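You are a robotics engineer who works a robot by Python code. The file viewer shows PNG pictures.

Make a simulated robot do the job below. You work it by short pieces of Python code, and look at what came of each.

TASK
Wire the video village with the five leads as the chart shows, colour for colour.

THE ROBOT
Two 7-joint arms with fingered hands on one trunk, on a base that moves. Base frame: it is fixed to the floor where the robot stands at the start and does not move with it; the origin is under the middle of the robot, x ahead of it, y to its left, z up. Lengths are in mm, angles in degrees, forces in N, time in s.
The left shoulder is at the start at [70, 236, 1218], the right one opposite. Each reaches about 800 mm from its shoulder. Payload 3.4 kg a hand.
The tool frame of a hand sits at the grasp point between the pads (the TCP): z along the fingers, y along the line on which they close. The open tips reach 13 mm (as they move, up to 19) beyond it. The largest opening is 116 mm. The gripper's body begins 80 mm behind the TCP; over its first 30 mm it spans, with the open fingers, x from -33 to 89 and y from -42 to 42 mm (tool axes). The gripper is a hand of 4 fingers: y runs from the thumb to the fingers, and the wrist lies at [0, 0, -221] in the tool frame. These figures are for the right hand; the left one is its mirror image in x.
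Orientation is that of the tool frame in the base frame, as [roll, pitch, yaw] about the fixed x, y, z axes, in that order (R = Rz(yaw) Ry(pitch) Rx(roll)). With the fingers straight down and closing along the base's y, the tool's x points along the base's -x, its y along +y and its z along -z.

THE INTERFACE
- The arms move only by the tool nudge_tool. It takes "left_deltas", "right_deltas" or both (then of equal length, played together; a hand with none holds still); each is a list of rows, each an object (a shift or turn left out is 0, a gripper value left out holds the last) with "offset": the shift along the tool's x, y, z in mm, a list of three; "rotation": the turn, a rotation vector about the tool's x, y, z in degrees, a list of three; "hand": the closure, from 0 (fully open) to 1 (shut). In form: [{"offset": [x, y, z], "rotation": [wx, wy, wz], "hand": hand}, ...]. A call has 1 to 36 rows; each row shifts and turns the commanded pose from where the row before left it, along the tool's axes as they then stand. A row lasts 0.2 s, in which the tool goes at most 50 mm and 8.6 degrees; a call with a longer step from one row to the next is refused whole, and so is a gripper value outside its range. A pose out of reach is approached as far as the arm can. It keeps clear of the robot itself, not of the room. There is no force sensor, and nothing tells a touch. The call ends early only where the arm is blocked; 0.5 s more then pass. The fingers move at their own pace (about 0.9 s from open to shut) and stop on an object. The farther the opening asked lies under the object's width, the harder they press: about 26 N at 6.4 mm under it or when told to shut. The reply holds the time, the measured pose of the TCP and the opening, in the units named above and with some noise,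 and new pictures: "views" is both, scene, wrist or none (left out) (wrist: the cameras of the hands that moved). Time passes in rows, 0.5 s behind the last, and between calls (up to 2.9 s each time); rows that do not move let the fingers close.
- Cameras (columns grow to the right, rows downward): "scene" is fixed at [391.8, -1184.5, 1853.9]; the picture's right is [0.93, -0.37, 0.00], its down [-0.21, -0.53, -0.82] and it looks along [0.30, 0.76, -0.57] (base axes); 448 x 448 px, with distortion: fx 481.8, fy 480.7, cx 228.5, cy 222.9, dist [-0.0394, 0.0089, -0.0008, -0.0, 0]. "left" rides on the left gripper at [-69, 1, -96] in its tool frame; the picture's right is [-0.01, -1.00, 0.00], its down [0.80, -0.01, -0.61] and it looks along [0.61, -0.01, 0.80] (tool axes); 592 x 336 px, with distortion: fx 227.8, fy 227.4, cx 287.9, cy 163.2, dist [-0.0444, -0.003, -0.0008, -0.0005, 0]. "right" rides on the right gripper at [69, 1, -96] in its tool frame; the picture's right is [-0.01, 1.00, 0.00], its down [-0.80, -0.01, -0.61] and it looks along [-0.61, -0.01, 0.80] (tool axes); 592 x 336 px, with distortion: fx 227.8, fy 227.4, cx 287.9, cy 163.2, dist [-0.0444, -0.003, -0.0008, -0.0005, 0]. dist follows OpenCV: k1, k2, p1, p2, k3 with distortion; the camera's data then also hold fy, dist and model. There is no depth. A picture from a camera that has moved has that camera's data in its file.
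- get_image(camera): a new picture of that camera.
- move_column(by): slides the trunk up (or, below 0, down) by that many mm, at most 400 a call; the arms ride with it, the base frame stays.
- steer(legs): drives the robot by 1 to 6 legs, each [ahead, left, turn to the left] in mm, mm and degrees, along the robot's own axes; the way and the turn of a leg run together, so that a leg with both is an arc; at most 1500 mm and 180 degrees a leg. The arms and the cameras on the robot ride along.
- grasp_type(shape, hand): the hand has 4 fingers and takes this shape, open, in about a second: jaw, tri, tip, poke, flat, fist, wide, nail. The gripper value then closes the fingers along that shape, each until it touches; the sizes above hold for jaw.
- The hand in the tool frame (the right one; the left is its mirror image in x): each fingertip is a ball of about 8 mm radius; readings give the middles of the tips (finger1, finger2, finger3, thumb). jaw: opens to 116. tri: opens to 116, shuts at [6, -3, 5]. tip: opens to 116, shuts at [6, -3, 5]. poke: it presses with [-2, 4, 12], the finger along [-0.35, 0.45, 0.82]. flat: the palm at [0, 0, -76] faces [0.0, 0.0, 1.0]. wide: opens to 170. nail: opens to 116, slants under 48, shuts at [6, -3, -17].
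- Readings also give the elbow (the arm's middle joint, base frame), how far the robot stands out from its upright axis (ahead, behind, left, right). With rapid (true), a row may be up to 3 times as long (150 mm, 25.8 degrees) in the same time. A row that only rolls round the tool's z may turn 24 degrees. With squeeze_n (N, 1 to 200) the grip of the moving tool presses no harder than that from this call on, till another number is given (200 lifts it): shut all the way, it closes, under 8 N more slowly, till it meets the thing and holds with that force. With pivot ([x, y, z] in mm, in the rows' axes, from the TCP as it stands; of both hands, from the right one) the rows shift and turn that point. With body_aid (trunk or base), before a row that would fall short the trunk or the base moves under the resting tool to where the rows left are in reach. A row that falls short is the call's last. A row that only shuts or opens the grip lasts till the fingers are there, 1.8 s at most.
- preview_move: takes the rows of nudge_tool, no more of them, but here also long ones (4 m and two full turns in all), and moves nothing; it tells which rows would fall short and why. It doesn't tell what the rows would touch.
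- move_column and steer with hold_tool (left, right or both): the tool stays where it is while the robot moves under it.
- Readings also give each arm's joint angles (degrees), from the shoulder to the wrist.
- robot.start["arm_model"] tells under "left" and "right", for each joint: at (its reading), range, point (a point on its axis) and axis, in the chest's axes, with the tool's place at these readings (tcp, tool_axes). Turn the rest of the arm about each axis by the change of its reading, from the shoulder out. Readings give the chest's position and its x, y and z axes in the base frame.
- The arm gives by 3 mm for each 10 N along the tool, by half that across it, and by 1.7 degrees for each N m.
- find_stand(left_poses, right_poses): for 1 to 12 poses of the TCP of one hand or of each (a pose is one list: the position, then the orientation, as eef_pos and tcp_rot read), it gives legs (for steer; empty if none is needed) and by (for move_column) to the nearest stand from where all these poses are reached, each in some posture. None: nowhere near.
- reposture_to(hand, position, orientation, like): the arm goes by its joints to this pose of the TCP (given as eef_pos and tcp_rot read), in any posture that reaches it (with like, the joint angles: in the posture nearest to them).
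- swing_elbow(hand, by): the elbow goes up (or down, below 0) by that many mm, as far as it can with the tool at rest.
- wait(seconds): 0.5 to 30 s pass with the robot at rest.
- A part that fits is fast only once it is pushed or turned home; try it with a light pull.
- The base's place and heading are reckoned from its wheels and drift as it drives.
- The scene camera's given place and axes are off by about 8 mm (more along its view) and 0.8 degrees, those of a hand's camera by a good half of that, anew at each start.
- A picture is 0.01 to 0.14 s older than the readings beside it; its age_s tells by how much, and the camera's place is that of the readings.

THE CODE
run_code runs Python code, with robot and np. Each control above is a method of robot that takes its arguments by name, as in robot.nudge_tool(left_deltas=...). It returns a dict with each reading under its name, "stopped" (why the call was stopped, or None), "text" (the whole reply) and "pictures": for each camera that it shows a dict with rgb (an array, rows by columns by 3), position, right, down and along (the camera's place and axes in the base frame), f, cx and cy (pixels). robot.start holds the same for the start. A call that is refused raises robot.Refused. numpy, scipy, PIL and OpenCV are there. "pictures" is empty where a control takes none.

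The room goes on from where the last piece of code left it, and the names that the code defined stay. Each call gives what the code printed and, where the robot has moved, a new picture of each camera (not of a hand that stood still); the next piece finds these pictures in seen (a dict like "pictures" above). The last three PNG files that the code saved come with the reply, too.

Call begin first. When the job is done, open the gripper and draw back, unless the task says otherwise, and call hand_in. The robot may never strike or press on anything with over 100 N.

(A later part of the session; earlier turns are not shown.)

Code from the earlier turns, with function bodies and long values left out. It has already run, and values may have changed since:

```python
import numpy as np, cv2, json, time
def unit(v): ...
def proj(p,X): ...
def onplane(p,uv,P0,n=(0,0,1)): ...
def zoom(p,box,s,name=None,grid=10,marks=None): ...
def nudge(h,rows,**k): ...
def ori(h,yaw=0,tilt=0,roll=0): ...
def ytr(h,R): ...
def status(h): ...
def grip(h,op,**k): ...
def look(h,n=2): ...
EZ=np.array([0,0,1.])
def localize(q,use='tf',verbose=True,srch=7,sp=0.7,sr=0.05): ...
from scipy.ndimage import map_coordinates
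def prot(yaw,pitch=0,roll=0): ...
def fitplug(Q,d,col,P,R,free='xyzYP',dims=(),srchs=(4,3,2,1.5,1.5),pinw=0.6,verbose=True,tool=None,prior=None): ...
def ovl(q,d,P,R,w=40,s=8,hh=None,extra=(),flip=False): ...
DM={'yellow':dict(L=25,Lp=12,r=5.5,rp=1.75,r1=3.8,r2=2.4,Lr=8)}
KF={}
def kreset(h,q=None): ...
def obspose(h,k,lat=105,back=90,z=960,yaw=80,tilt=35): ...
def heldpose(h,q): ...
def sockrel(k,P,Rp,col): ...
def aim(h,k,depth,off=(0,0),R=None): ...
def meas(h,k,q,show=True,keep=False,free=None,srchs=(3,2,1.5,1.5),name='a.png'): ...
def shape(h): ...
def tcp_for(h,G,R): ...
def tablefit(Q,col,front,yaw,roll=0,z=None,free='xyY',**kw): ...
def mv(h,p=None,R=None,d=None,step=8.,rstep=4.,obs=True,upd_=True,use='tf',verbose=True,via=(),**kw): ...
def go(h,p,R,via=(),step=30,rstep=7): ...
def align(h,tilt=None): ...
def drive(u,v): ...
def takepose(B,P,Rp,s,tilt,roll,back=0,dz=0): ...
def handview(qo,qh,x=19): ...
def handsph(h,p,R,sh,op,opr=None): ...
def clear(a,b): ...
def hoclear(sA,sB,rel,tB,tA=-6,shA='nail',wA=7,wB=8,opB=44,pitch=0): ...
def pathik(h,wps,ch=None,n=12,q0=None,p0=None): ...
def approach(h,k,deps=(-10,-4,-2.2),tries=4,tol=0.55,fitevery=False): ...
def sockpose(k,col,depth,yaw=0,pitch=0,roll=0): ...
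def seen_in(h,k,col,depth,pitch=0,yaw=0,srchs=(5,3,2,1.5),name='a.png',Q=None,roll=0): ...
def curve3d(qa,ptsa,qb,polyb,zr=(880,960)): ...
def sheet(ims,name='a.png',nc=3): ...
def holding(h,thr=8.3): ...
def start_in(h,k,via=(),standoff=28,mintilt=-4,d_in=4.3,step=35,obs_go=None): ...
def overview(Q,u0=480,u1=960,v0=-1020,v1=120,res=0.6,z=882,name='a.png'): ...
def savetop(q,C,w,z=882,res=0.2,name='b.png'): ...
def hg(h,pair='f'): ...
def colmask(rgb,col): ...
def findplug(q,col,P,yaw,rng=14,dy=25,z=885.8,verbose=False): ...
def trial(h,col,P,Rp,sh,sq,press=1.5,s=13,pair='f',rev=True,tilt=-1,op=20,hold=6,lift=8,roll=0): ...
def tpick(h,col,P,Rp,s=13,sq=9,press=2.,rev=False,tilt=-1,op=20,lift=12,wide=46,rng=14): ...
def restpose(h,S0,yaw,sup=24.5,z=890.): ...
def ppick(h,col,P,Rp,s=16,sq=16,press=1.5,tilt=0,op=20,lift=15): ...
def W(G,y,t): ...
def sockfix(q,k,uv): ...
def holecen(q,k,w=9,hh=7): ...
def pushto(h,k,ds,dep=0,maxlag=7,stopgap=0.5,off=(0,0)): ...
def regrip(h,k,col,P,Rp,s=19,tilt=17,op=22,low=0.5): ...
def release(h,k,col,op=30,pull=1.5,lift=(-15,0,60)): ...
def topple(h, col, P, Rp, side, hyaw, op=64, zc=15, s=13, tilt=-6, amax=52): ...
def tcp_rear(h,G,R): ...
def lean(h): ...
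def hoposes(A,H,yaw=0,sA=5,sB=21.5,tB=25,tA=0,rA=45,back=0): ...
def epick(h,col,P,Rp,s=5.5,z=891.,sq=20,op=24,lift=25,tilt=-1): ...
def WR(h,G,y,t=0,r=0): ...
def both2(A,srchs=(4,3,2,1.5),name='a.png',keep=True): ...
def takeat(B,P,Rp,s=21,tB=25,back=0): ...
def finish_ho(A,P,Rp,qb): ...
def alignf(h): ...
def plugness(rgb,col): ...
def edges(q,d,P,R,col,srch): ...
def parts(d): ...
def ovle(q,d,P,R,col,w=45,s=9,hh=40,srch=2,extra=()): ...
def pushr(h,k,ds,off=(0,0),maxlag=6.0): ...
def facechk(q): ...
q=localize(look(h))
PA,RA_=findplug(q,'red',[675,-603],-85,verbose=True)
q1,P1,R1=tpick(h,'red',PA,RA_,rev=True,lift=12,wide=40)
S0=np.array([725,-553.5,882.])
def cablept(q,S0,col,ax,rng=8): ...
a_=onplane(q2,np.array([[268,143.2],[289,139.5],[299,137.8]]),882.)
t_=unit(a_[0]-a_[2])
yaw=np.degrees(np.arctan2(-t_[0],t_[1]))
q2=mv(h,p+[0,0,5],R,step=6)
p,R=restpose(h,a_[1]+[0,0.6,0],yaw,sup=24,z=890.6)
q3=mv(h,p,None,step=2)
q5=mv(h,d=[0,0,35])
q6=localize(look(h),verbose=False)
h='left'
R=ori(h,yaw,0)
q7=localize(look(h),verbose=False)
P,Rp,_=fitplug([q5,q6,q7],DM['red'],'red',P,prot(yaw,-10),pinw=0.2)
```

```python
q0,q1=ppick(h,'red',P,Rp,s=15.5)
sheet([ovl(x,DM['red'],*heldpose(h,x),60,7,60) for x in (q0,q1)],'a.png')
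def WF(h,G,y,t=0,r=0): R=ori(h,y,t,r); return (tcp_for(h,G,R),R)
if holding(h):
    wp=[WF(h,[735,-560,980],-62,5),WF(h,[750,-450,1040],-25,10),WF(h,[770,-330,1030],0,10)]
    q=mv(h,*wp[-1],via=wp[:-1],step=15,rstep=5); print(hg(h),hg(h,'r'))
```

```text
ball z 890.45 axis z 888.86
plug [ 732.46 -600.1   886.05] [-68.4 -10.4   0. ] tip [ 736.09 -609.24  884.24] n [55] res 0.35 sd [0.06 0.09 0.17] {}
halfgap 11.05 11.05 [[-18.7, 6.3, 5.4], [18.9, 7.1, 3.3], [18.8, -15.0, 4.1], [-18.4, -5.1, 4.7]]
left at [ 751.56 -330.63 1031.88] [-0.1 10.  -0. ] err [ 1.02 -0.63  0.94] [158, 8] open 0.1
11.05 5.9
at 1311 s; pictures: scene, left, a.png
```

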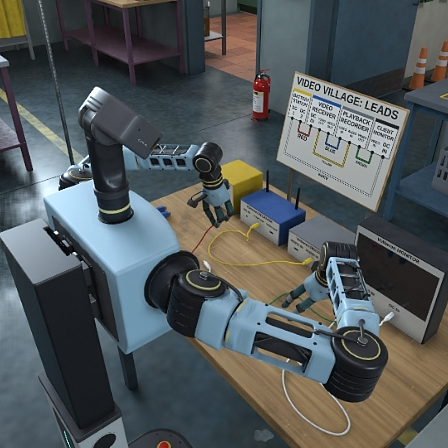

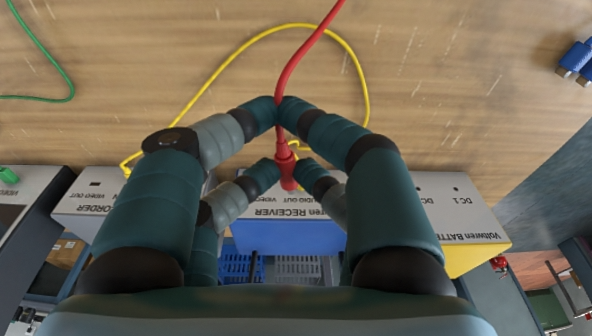

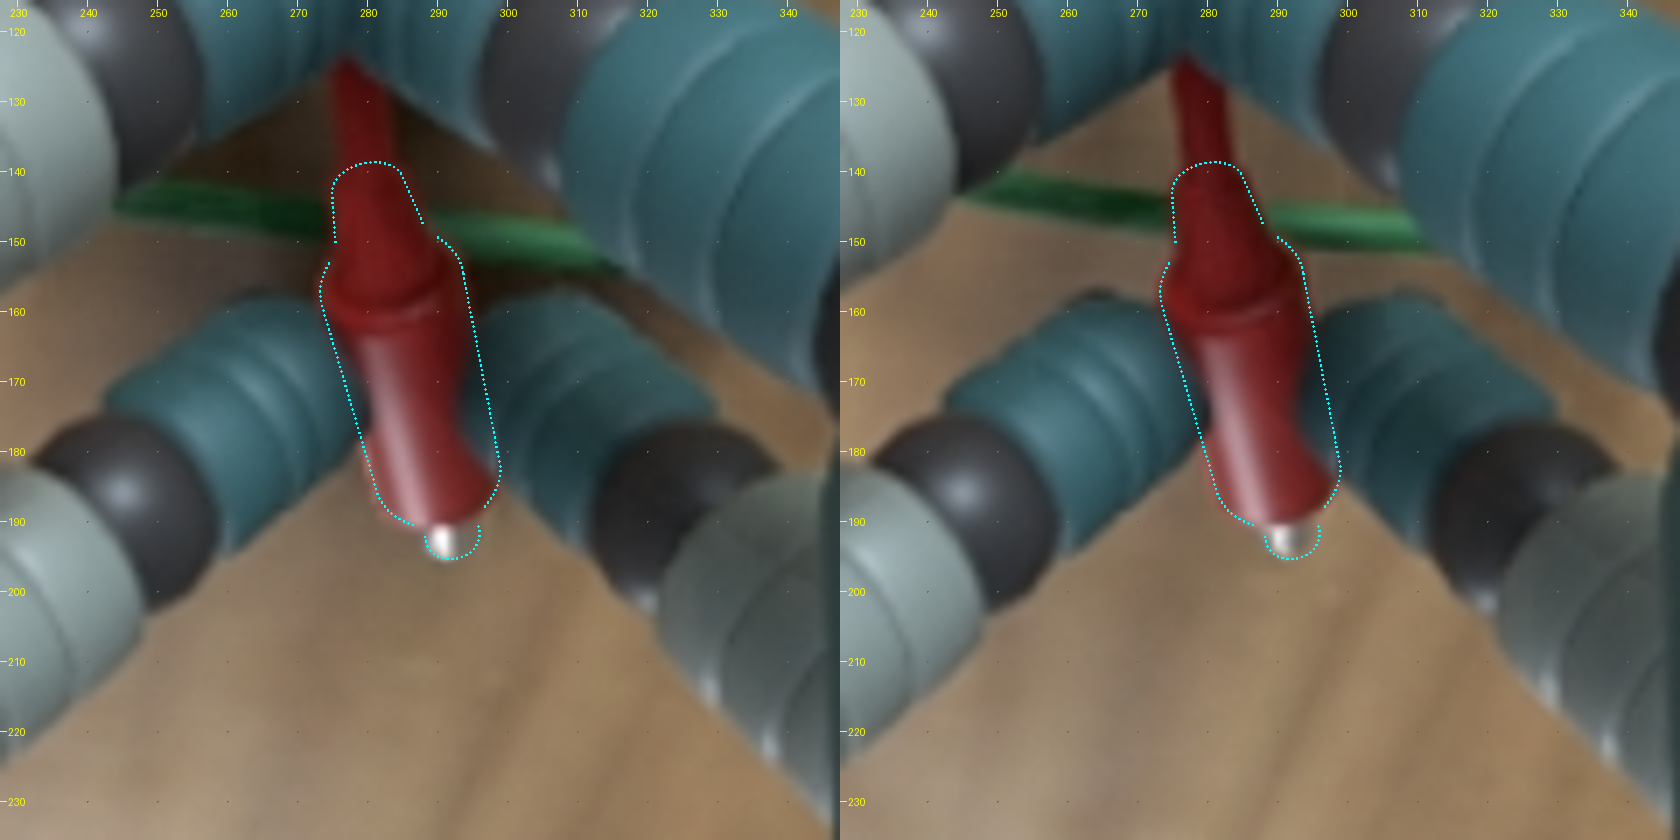

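```python
go('right',[730,-640,1020],ori('right',60,15))
drive(335,-470); k='rxdc'
R=align(h); print(ytr(h,R))
q=mv(h,aim(h,k,-30,R=R),R,via=[(aim(h,k,-50,R=R)+[0,0,50],R)],step=15)
go('right',*obspose('right',k,lat=130,z=965))
q=mv(h,aim(h,k,-15))
q2,P,Rp=meas(h,k,q,keep=True,srchs=(4,3,2,1.5))
```

```text
right p [ 730.8 -642.  1018.1] ytr [59.7 15.   0.1] open 115.3 q [77.7, 50.2, -80.7, 116.9, 81.4, -78.4, -84.3] elb [ 550. -956. 1219.] chest [ 291. -524. 1256.] t 1311.8
 reg left [-0.76 -1.18  0.03  0.   -0.    0.12] [153, 16] 0.05
 reg right [ 0.2  -0.74  0.3   0.06 -0.08  0.03] [91, 13] 0.11
 reg left [-0.32 -0.25  0.02  0.   -0.01  0.04] [153, 16] 0.05
 reg right [ 0.12  0.13  0.29  0.06 -0.09 -0.04] [92, 14] 0.11
chest [ 335.3 -468.9 1256. ] yaw -0.56
[-10.2   10.7    0.13]
left at [ 864.19 -244.01  920.88] [-10.3  10.8   0.1] err [ 1.05 -0.26 -0.89] [80, 26] open 0.1
right p [ 846.5 -369.4  967.6] ytr [78.9 34.8 -0.2] open 115.3 q [68.9, 14.7, -80.7, 79.2, 80.3, -56.4, -110.1] elb [ 659. -749. 1161.] chest [ 335. -470. 1255.] t 1319.1
left at [ 877.64 -243.88  921.97] [-10.3  10.9   0.1] err [-0.49  0.11  0.29] [74, 16] open 0.1
 tip(depth,left,up) rigid [-15.49   0.11   0.35] [-0.1  0.2 -1.6]  fit [-14.47  -1.89  -1.67] [-3.4  0.2 -1.6] obs [35, 13]
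at 1320 s; pictures: scene, right, left, a.png
```

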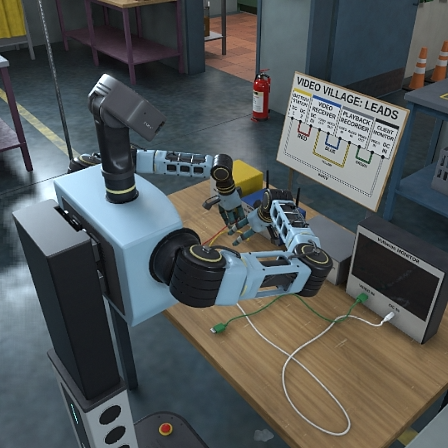

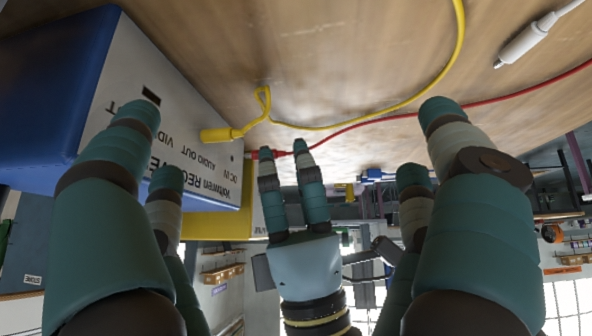

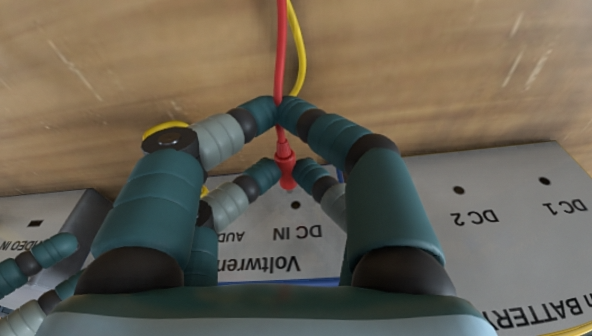

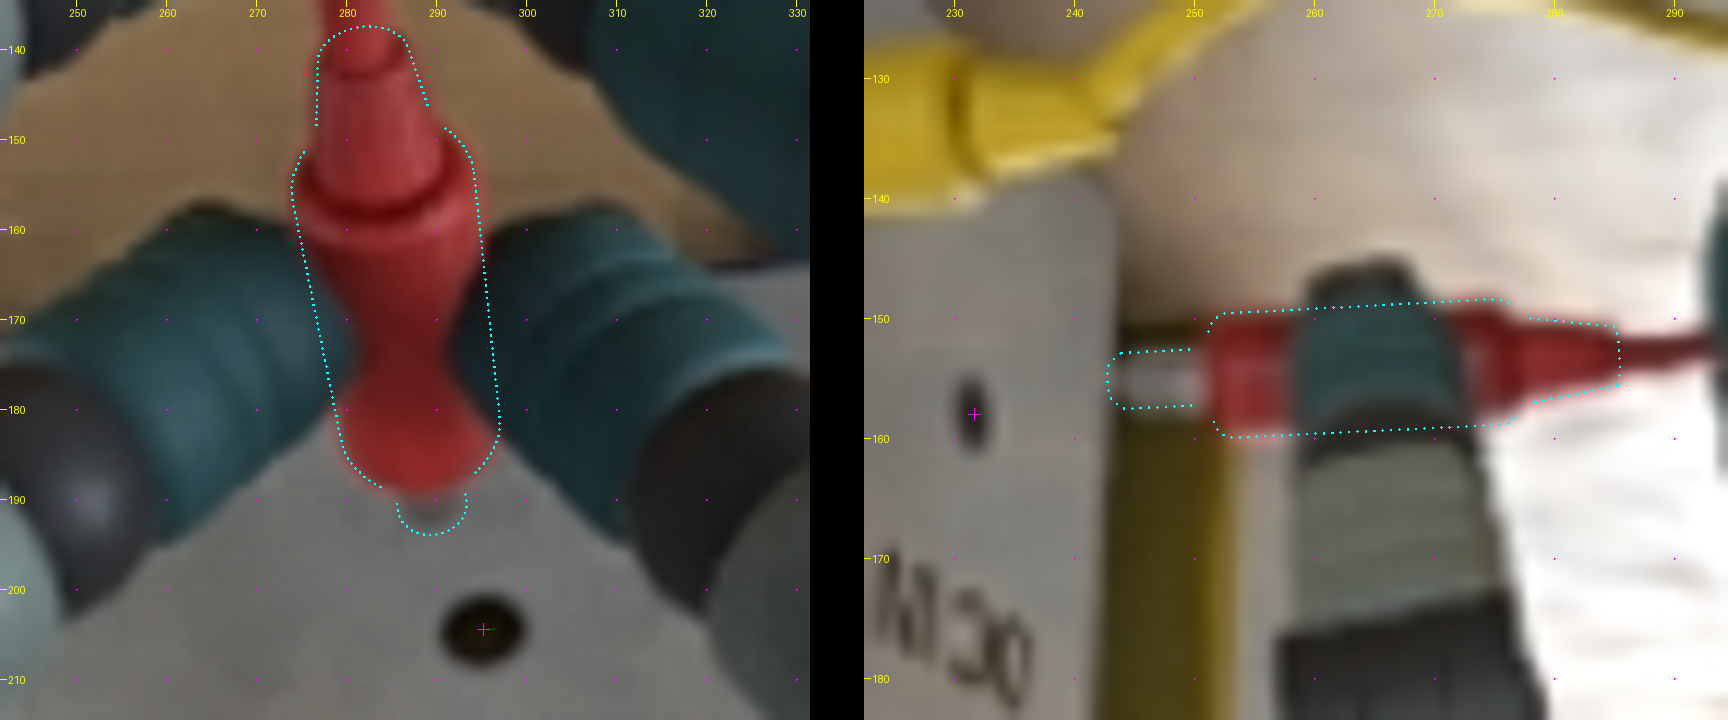

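```python
R=align(h); q=mv(h,aim(h,k,-8,R=R),R); q2,P,Rp=meas(h,k,q,keep=True,name='b.png')
q=approach(h,k,deps=(-2.2,),tries=3,tol=0.7)
q=mv(h,aim(h,k,3),step=2.,upd_=True); q2,P,Rp=meas(h,k,q,name='b.png'); print(hg(h))
if holding(h) and sockrel(k,P,Rp,'red')[0][0]>1.3:
    P,Rp,Q=pushto(h,k,[5.5,7.2],maxlag=2.2)
```

```text
left at [ 885.02 -246.27  925.48] [-6.7 10.8 -0. ] err [ 0.86 -1.43  1.65] [71, 15] open 0.1
 tip(depth,left,up) rigid [-7.11 -1.31  1.74] [ 0.1  0.1 -1.7]  fit [-7.02 -1.4   1.53] [-0.1  0.1 -1.7] obs [31, 9]
  tip [-2.91 -0.11 -0.57] open 0.1
left at [ 894.44 -245.15  923.89] [-6.7 10.8  0. ] err [-0.62 -0.12 -0.08] [64, 15] open 0.1
 tip(depth,left,up) rigid [ 2.38 -0.11 -0.07] [-0.1  0.  -1.7]  fit [1.96 0.04 0.19] [ 0.   0.4 -1.7] obs [34, 10]
10.1
left at [ 895.89 -245.4   924.3 ] [-6.7 10.8  0. ] err [-1.67 -0.3   0.34] [63, 16] open 0.1
 in socket: depth 3.27 gap 6.73 ypr [ 0.5 -0.6  0. ] [[63, 16], [36, 9]]
  pads: s 16.04 axis rel. pads (y,z) [-4.18  3.19]
[[-18.7, 6.3, 5.4], [18.9, 5.3, 4.0], [18.7, -14.9, 4.3], [-19.4, -5.5, 4.9]]
at 1324 s; pictures: scene, left, b.png, a.png
```

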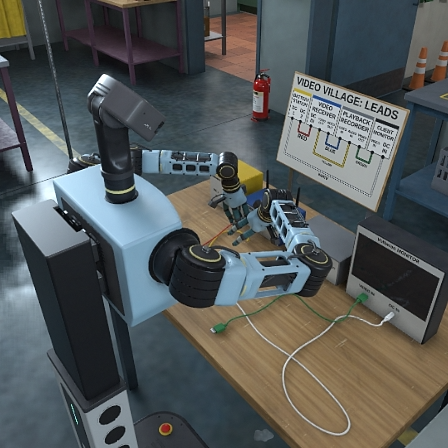

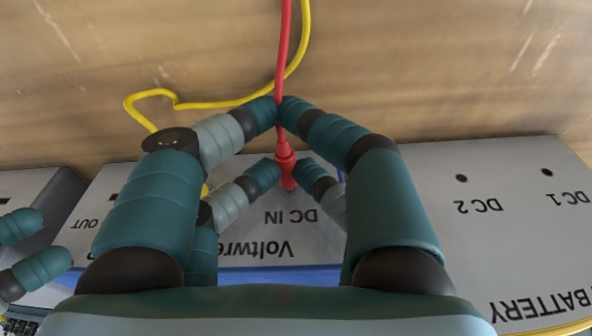

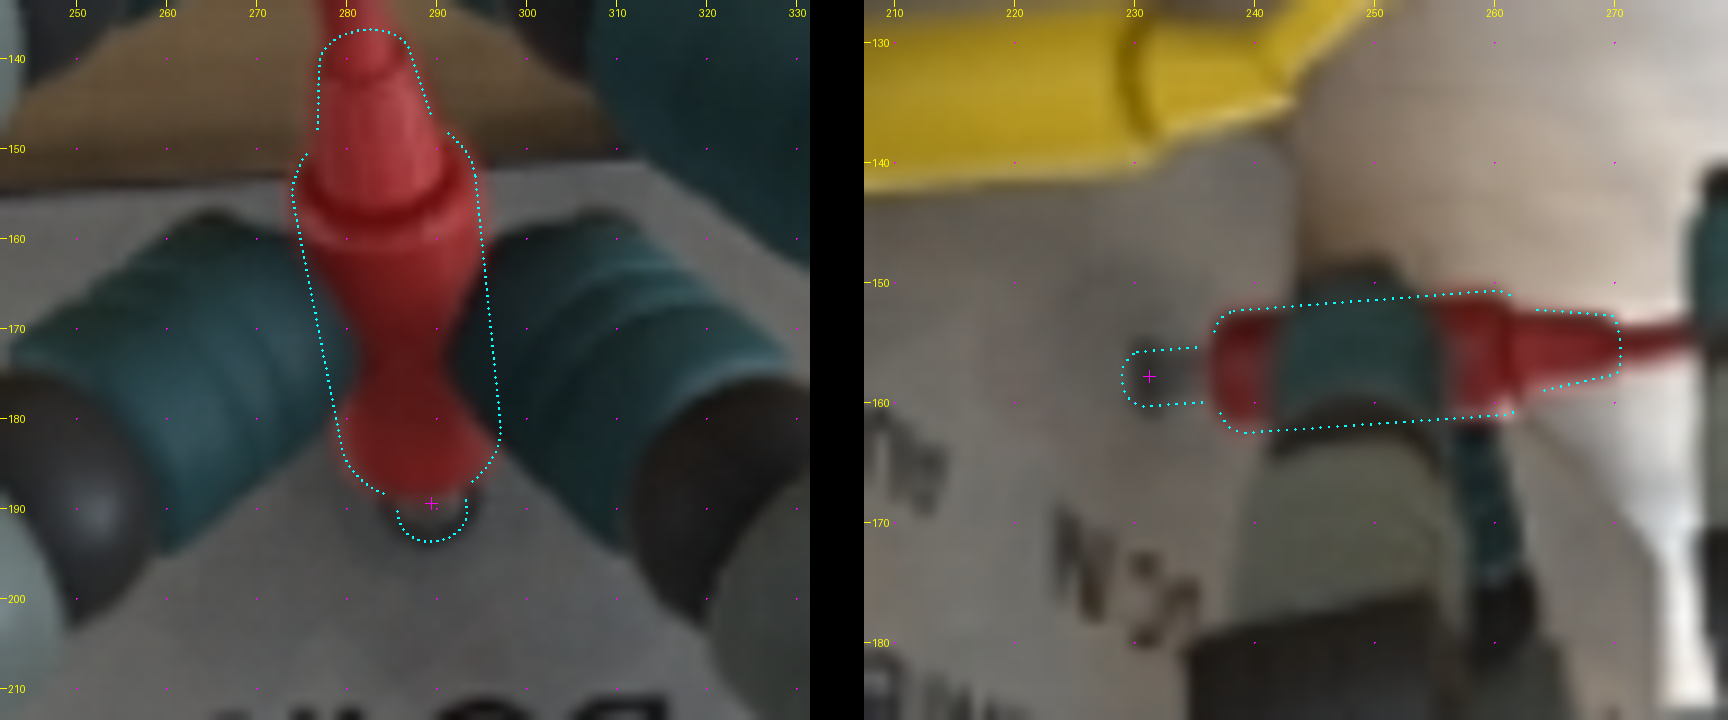

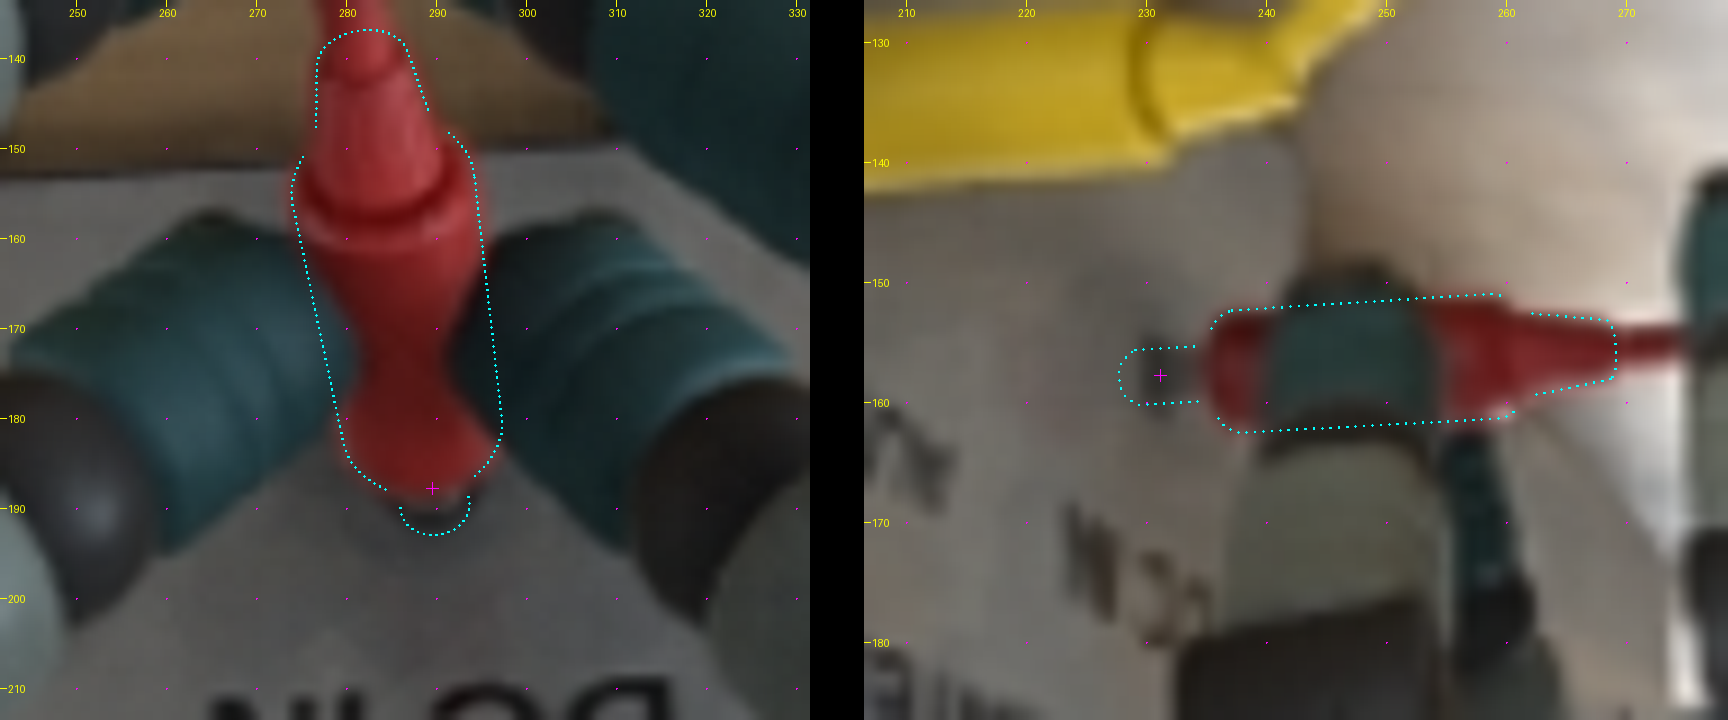

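```python
P,Rp,Q=pushto(h,k,[7.2,8.7],maxlag=3.2,off=(0,-0.3))
```

```text
left at [ 896.92 -244.6   923.71] [-6.8 10.8  0. ] err [-2.35  0.53  0.05] [65, 16] open 0.1
 in socket: depth 4.16 gap 5.83 ypr [-1.2  0.8  0. ] [[65, 16], [33, 9]]
  pads: s 15.73 axis rel. pads (y,z) [-4.08  3.22]
left at [ 898.19 -244.35  924.51] [-6.8 10.6  0. ] err [-2.58  0.81  0.86] [65, 16] open 0.1
 in socket: depth 5.25 gap 4.75 ypr [-1.7 -0.7  0. ] [[65, 16], [34, 9]]
  pads: s 15.61 axis rel. pads (y,z) [-4.07  3.4 ]
[[-18.7, 6.3, 5.4], [18.9, 5.3, 4.0], [18.9, -13.8, 4.2], [-18.6, -5.0, 4.7]]
at 1326 s; pictures: scene, a.png
```

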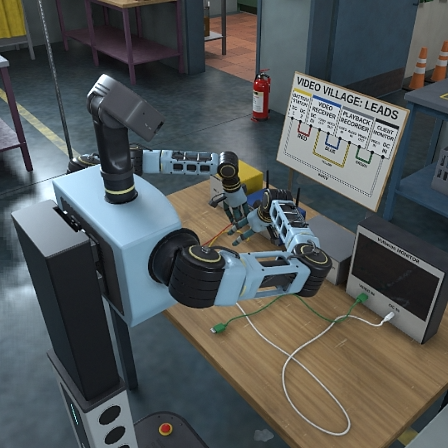

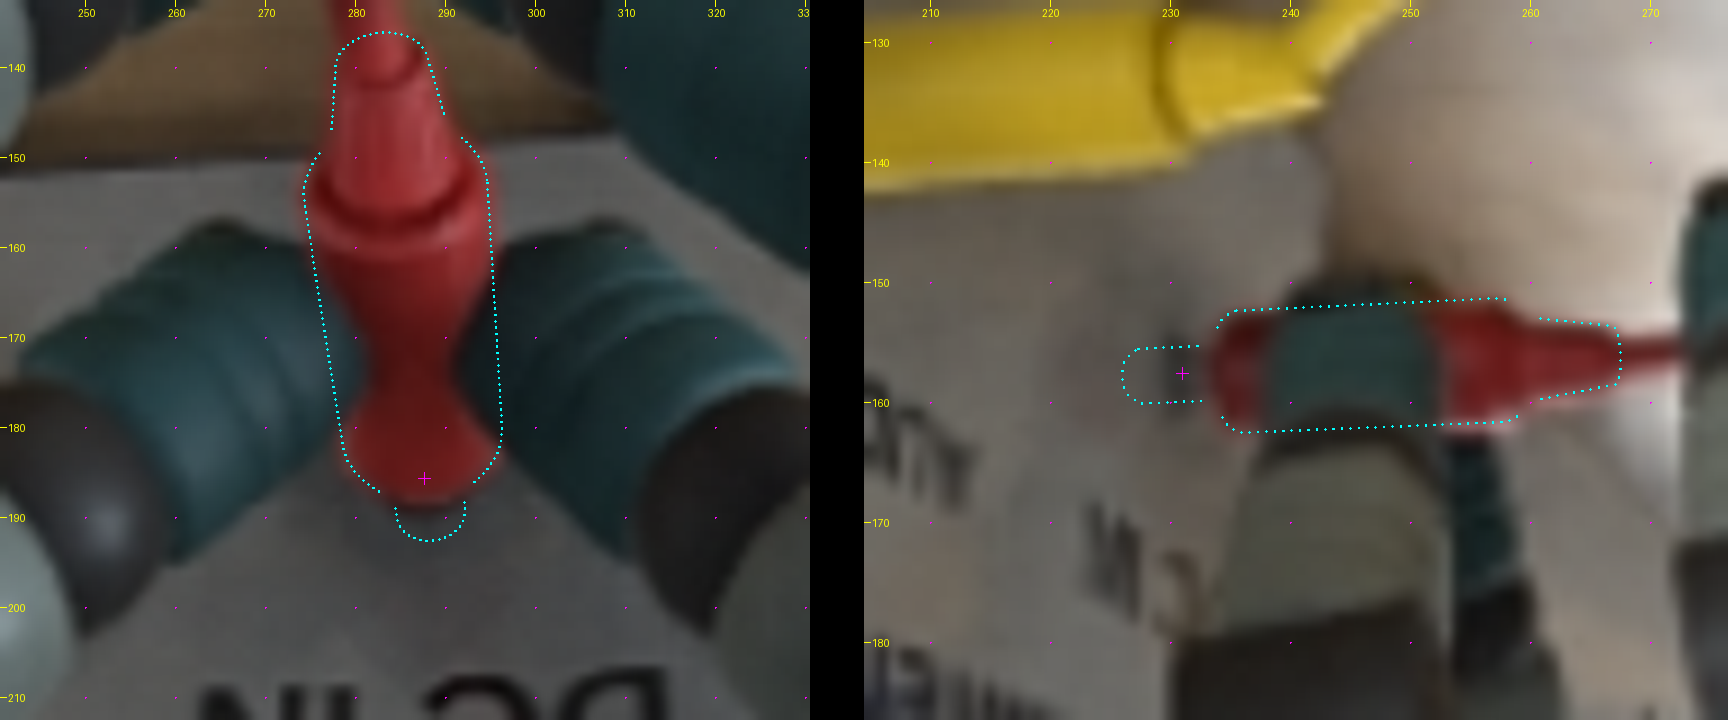

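```python
q=mv(h,aim(h,k,6.5,(-0.3,-0.5)),step=1.5,obs=False)
nudge(h,[{'hand':1-26/116},{}],squeeze_n=200)
P,Rp,Q=seen_in(h,k,'red',5.2,2,srchs=(4,3,2,1.5),name='b.png'); kreset(h,Q[0])
if abs(sockrel(k,P,Rp,'red')[0][0]-5)<1.5:
    P,Rp,Q=regrip(h,k,'red',P,Rp,op=26,tilt=15,low=0.0)
```

```text
in socket: depth 5.38 gap 4.62 ypr [ 2.1  0.9 -0. ] [[56, 14], [29, 9]]
  pads: s 14.64 axis rel. pads (y,z) [-3.41  2.87]
left at [ 893.19 -244.19  917.66] [ 1.1 15.6  0. ] err [-1.75  0.35 -0.89] [54, 14] open 26.0
 in socket: depth 5.42 gap 4.58 ypr [-0.5 -0.  -0. ] [[53, 17], [34, 12]]
  pads: s 20.66 axis rel. pads (y,z) [-1.47 -1.53]
[[-18.9, 6.9, 3.2], [18.7, 8.7, 3.8], [18.7, -11.8, 3.8], [-17.7, -2.9, 2.8]]
at 1331 s; pictures: scene, left, b.png, a.png
```

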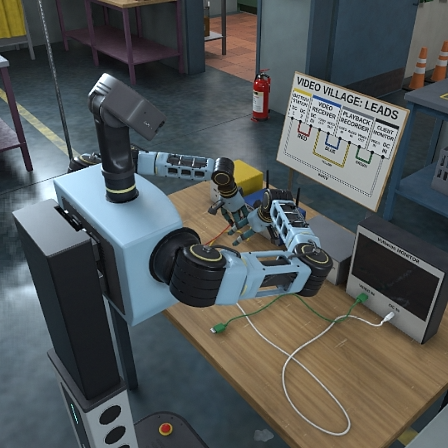

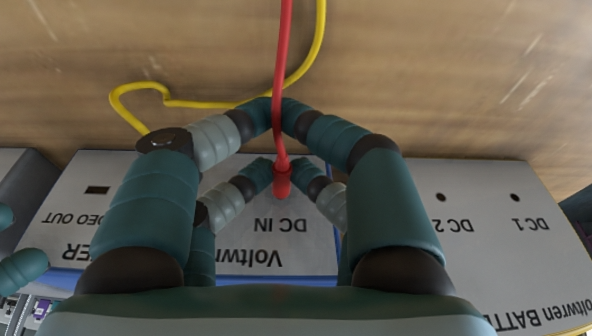

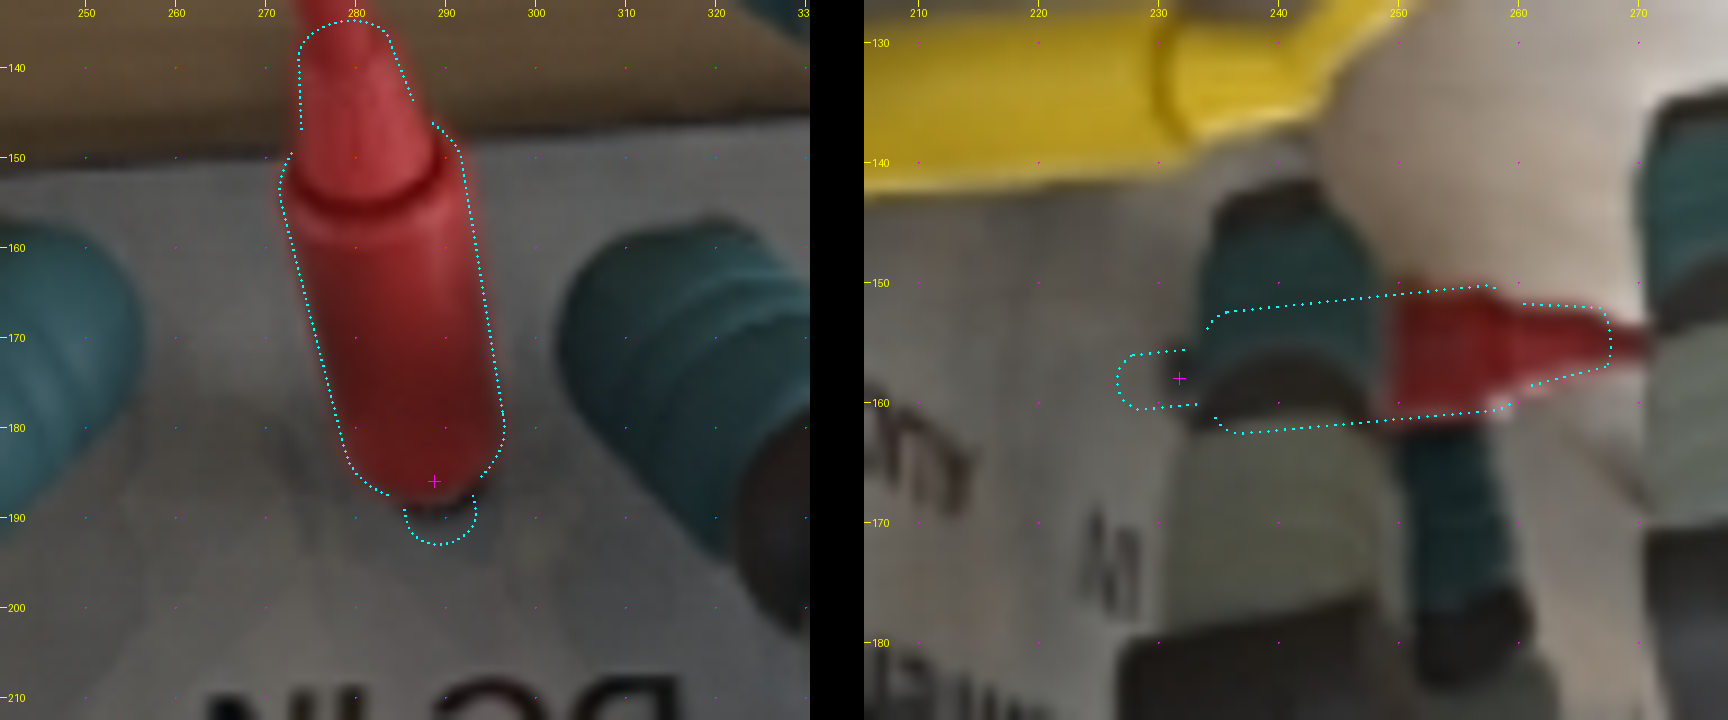

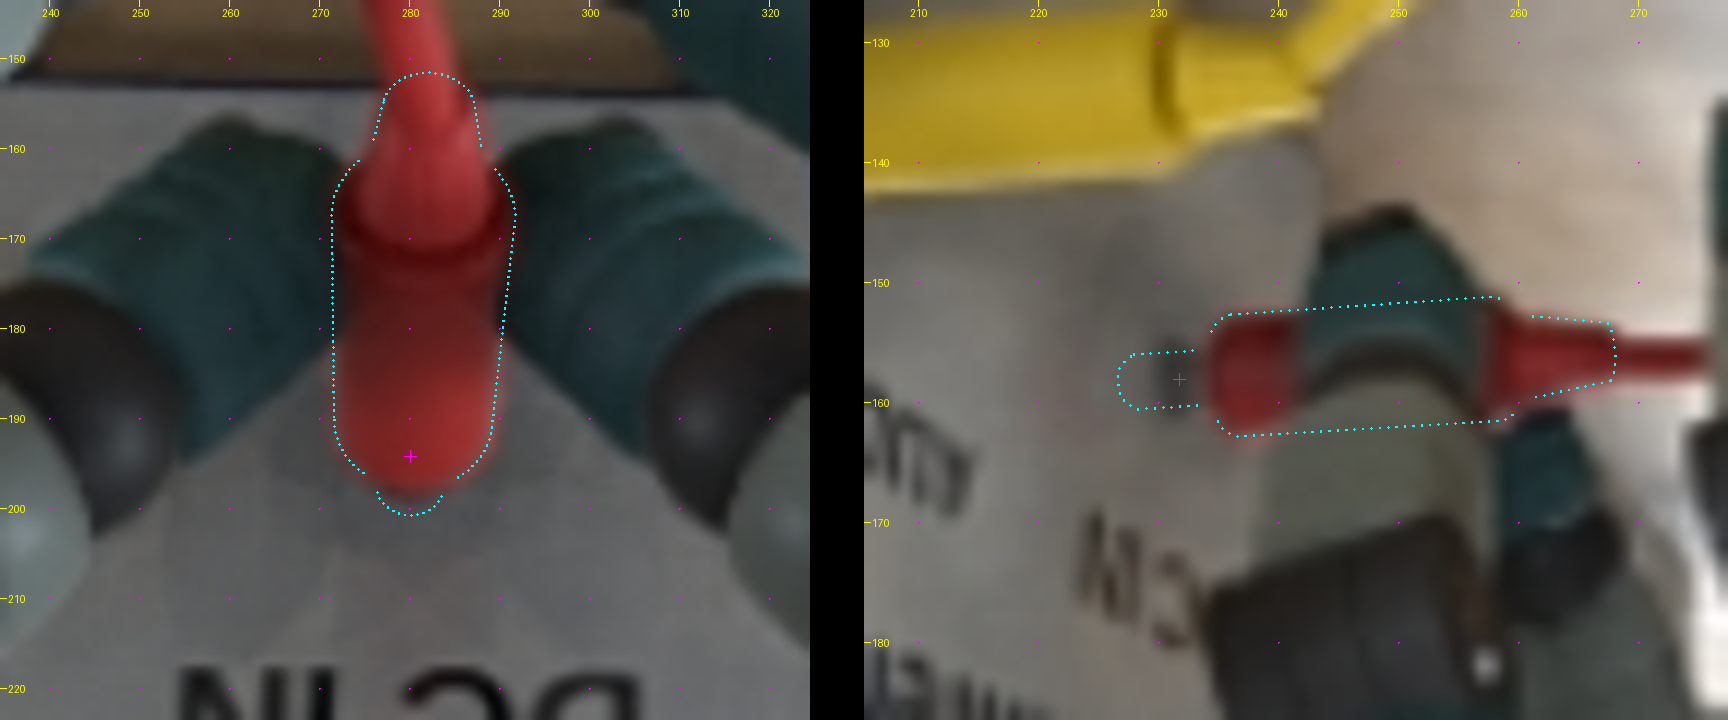

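```python
import time, inspect
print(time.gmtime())
status()
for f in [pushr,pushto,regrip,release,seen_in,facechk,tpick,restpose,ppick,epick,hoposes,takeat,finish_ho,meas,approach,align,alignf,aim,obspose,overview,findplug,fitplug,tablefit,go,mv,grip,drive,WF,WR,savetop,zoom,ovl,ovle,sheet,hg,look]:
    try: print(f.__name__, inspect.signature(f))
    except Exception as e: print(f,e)
```

```text
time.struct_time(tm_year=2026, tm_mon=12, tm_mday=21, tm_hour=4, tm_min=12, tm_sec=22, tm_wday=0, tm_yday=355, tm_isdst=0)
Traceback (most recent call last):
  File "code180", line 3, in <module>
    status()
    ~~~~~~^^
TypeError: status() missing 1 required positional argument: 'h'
at 1331 s; pictures: none, as the robot has not moved
```

```python
status('left');status('right')
```

```text
left p [ 892.4 -246.1  917.8] ytr [ 1.  15.6  0.2] open 0.4 q [63.6, 46.7, -76.3, 91.6, 60.3, -73.8, -42.7] elb [ 601.  -54. 1171.] chest [ 335. -469. 1256.] t 1330.9
right p [ 847.  -370.4  967.1] ytr [78.9 34.8 -0.2] open 115.3 q [68.8, 14.7, -80.8, 79.2, 80.2, -56.2, -110.1] elb [ 658. -749. 1161.] chest [ 335. -469. 1256.] t 1330.9
at 1331 s; pictures: none, as the robot has not moved
```

```python
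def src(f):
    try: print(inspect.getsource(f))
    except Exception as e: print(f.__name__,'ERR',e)
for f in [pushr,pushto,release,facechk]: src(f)
```

```text
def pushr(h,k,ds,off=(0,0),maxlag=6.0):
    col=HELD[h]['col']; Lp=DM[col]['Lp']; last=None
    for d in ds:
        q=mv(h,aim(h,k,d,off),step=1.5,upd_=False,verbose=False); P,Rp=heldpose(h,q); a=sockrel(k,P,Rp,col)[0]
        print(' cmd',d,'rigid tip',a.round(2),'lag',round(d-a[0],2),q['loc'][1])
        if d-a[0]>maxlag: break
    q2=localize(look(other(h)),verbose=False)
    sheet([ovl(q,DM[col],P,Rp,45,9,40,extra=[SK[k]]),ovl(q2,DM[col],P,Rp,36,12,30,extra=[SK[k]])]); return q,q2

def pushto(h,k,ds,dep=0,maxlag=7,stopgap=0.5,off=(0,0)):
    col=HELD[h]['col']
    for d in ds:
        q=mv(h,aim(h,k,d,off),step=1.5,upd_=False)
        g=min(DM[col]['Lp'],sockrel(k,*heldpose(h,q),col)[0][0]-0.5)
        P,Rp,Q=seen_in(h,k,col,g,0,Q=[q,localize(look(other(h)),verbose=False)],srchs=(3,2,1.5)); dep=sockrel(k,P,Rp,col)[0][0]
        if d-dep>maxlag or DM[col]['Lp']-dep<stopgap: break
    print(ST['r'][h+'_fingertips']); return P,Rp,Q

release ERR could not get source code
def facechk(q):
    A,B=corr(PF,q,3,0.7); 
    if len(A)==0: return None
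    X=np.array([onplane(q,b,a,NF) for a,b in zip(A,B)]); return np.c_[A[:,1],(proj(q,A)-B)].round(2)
at 1331 s; pictures: none, as the robot has not moved
```

```python
h='left';k='rxdc';col='red'
q,q2=pushr(h,k,[8,10,12,13.5],maxlag=6.5)
print(facechk(q2))
```

```text
cmd 8 rigid tip [ 5.82 -0.38  0.52] lag 2.18 [48, 17]
 cmd 10 rigid tip [6.42 0.02 0.36] lag 3.58 [52, 17]
 cmd 12 rigid tip [ 7.5  -0.29  0.  ] lag 4.5 [49, 17]
 cmd 13.5 rigid tip [10.77 -0.31  0.49] lag 2.73 [43, 19]
[[-314.94    0.39    0.16]
 [-305.74    0.3     0.06]
 [-328.14    0.3     0.14]
 [-294.94    0.38    0.05]
 [-322.54    0.3     0.12]
 [-282.94    0.47    0.08]
 [-289.34    0.46    0.07]
 [-346.13    0.13    0.03]
 [-292.94    0.2     0.19]
 [-300.54    0.27    0.07]]
at 1334 s; pictures: scene, left, a.png
```

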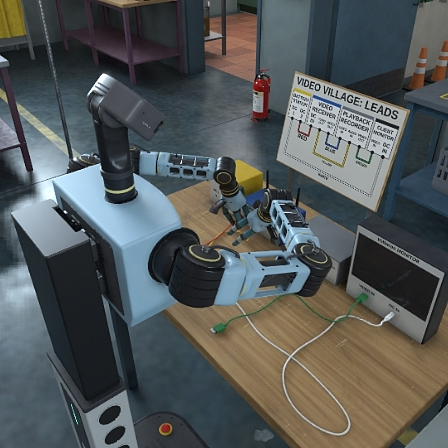

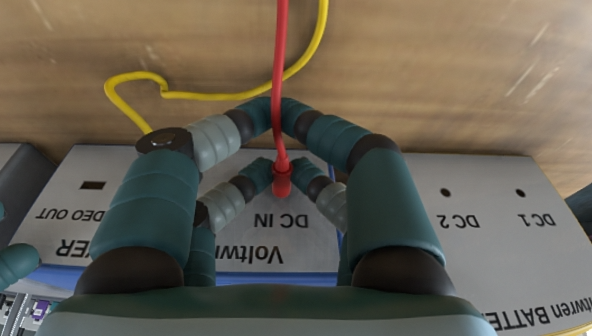

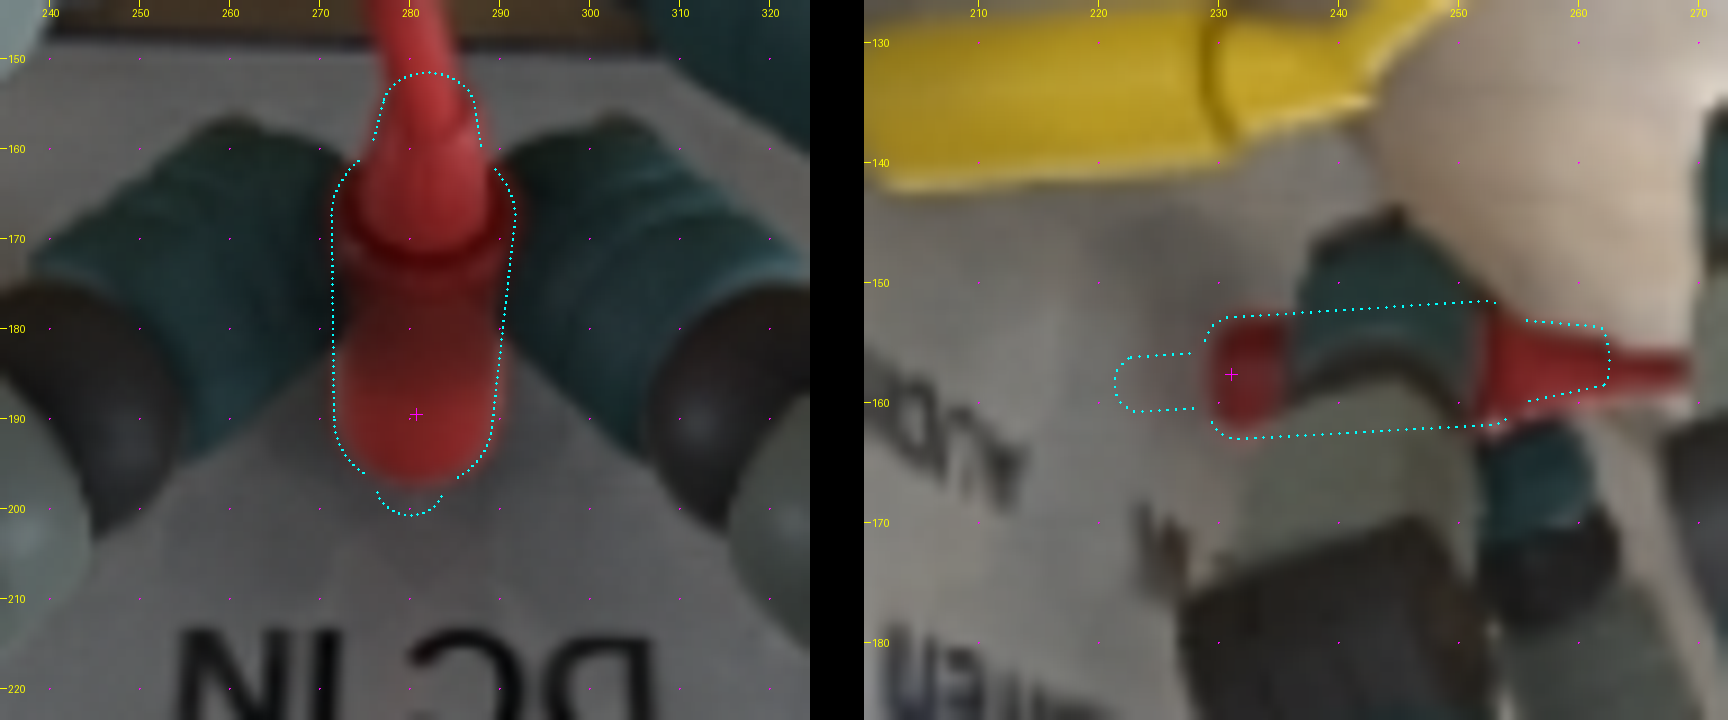

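```python
q,q2=pushr(h,k,[15,16],maxlag=6.5)
print(facechk(q2)[:3])
q,q2=pushr(h,k,[12,10.3,8.5,10.4],maxlag=6.5)
```

```text
cmd 15 rigid tip [11.35 -0.11 -0.41] lag 3.65 [41, 19]
 cmd 16 rigid tip [11.52 -0.16 -0.45] lag 4.48 [48, 19]
[[-314.94    0.23    0.15]
 [-305.74    0.13    0.08]
 [-328.14    0.24    0.12]]
 cmd 12 rigid tip [11.05 -0.17 -0.28] lag 0.95 [47, 19]
 cmd 10.3 rigid tip [10.7  -0.15 -0.19] lag -0.4 [47, 19]
 cmd 8.5 rigid tip [10.21 -0.22 -0.17] lag -1.71 [44, 18]
 cmd 10.4 rigid tip [10.37 -0.14 -0.21] lag 0.03 [45, 18]
at 1338 s; pictures: scene, a.png
```

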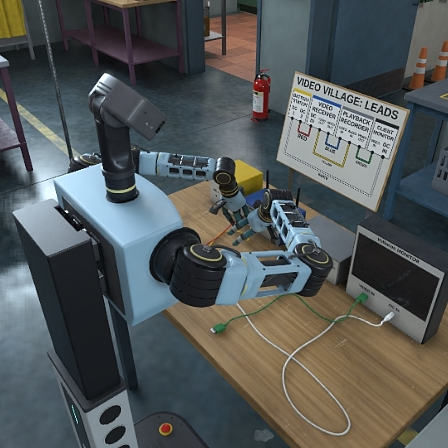

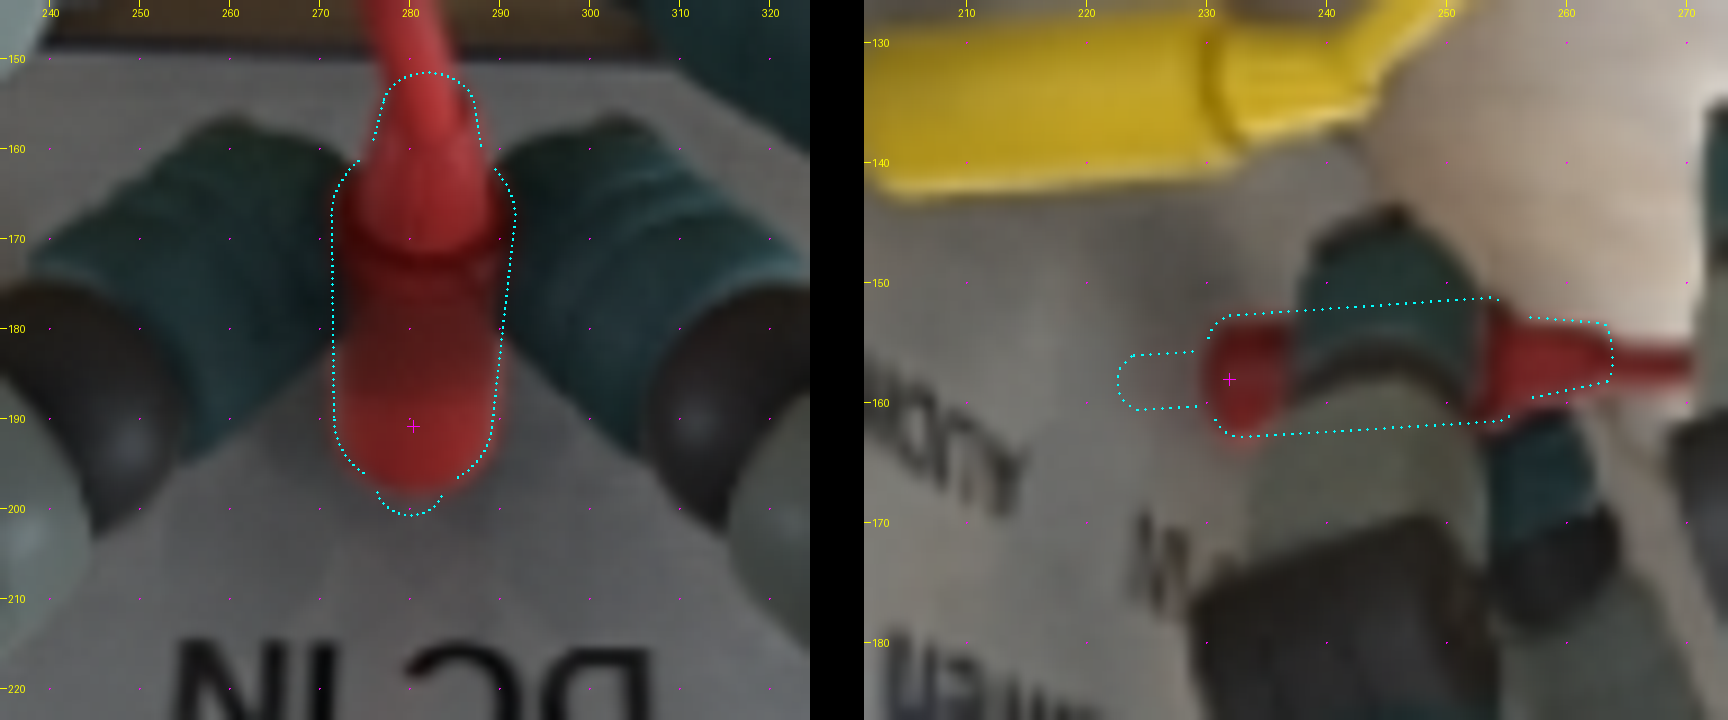

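```python
q,q2=pushr(h,k,[13.5,10.9],maxlag=6.5)
grip(h,34)
mv(h,d=[-12,0,55],verbose=False)
P,Rp,Q=seen_in(h,k,col,9.8)
status(h)
```

```text
cmd 13.5 rigid tip [11.09 -0.11 -0.34] lag 2.41 [45, 19]
 cmd 10.9 rigid tip [10.77 -0.21 -0.17] lag 0.13 [48, 19]
 in socket: depth 10.13 gap -0.13 ypr [ 0.1 -0.9  0. ] [[72, 10], [36, 13]]
  pads: s 32.12 axis rel. pads (y,z) [-1.88 51.49]
left p [ 887.4 -245.9  973.5] ytr [ 0.9 15.6  0.3] open 33.4 q [67.4, 48.9, -72.8, 97.0, 63.6, -81.0, -42.0] elb [ 597.  -47. 1189.] chest [ 337. -470. 1256.] t 1342.7
at 1343 s; pictures: scene, left, a.png
```

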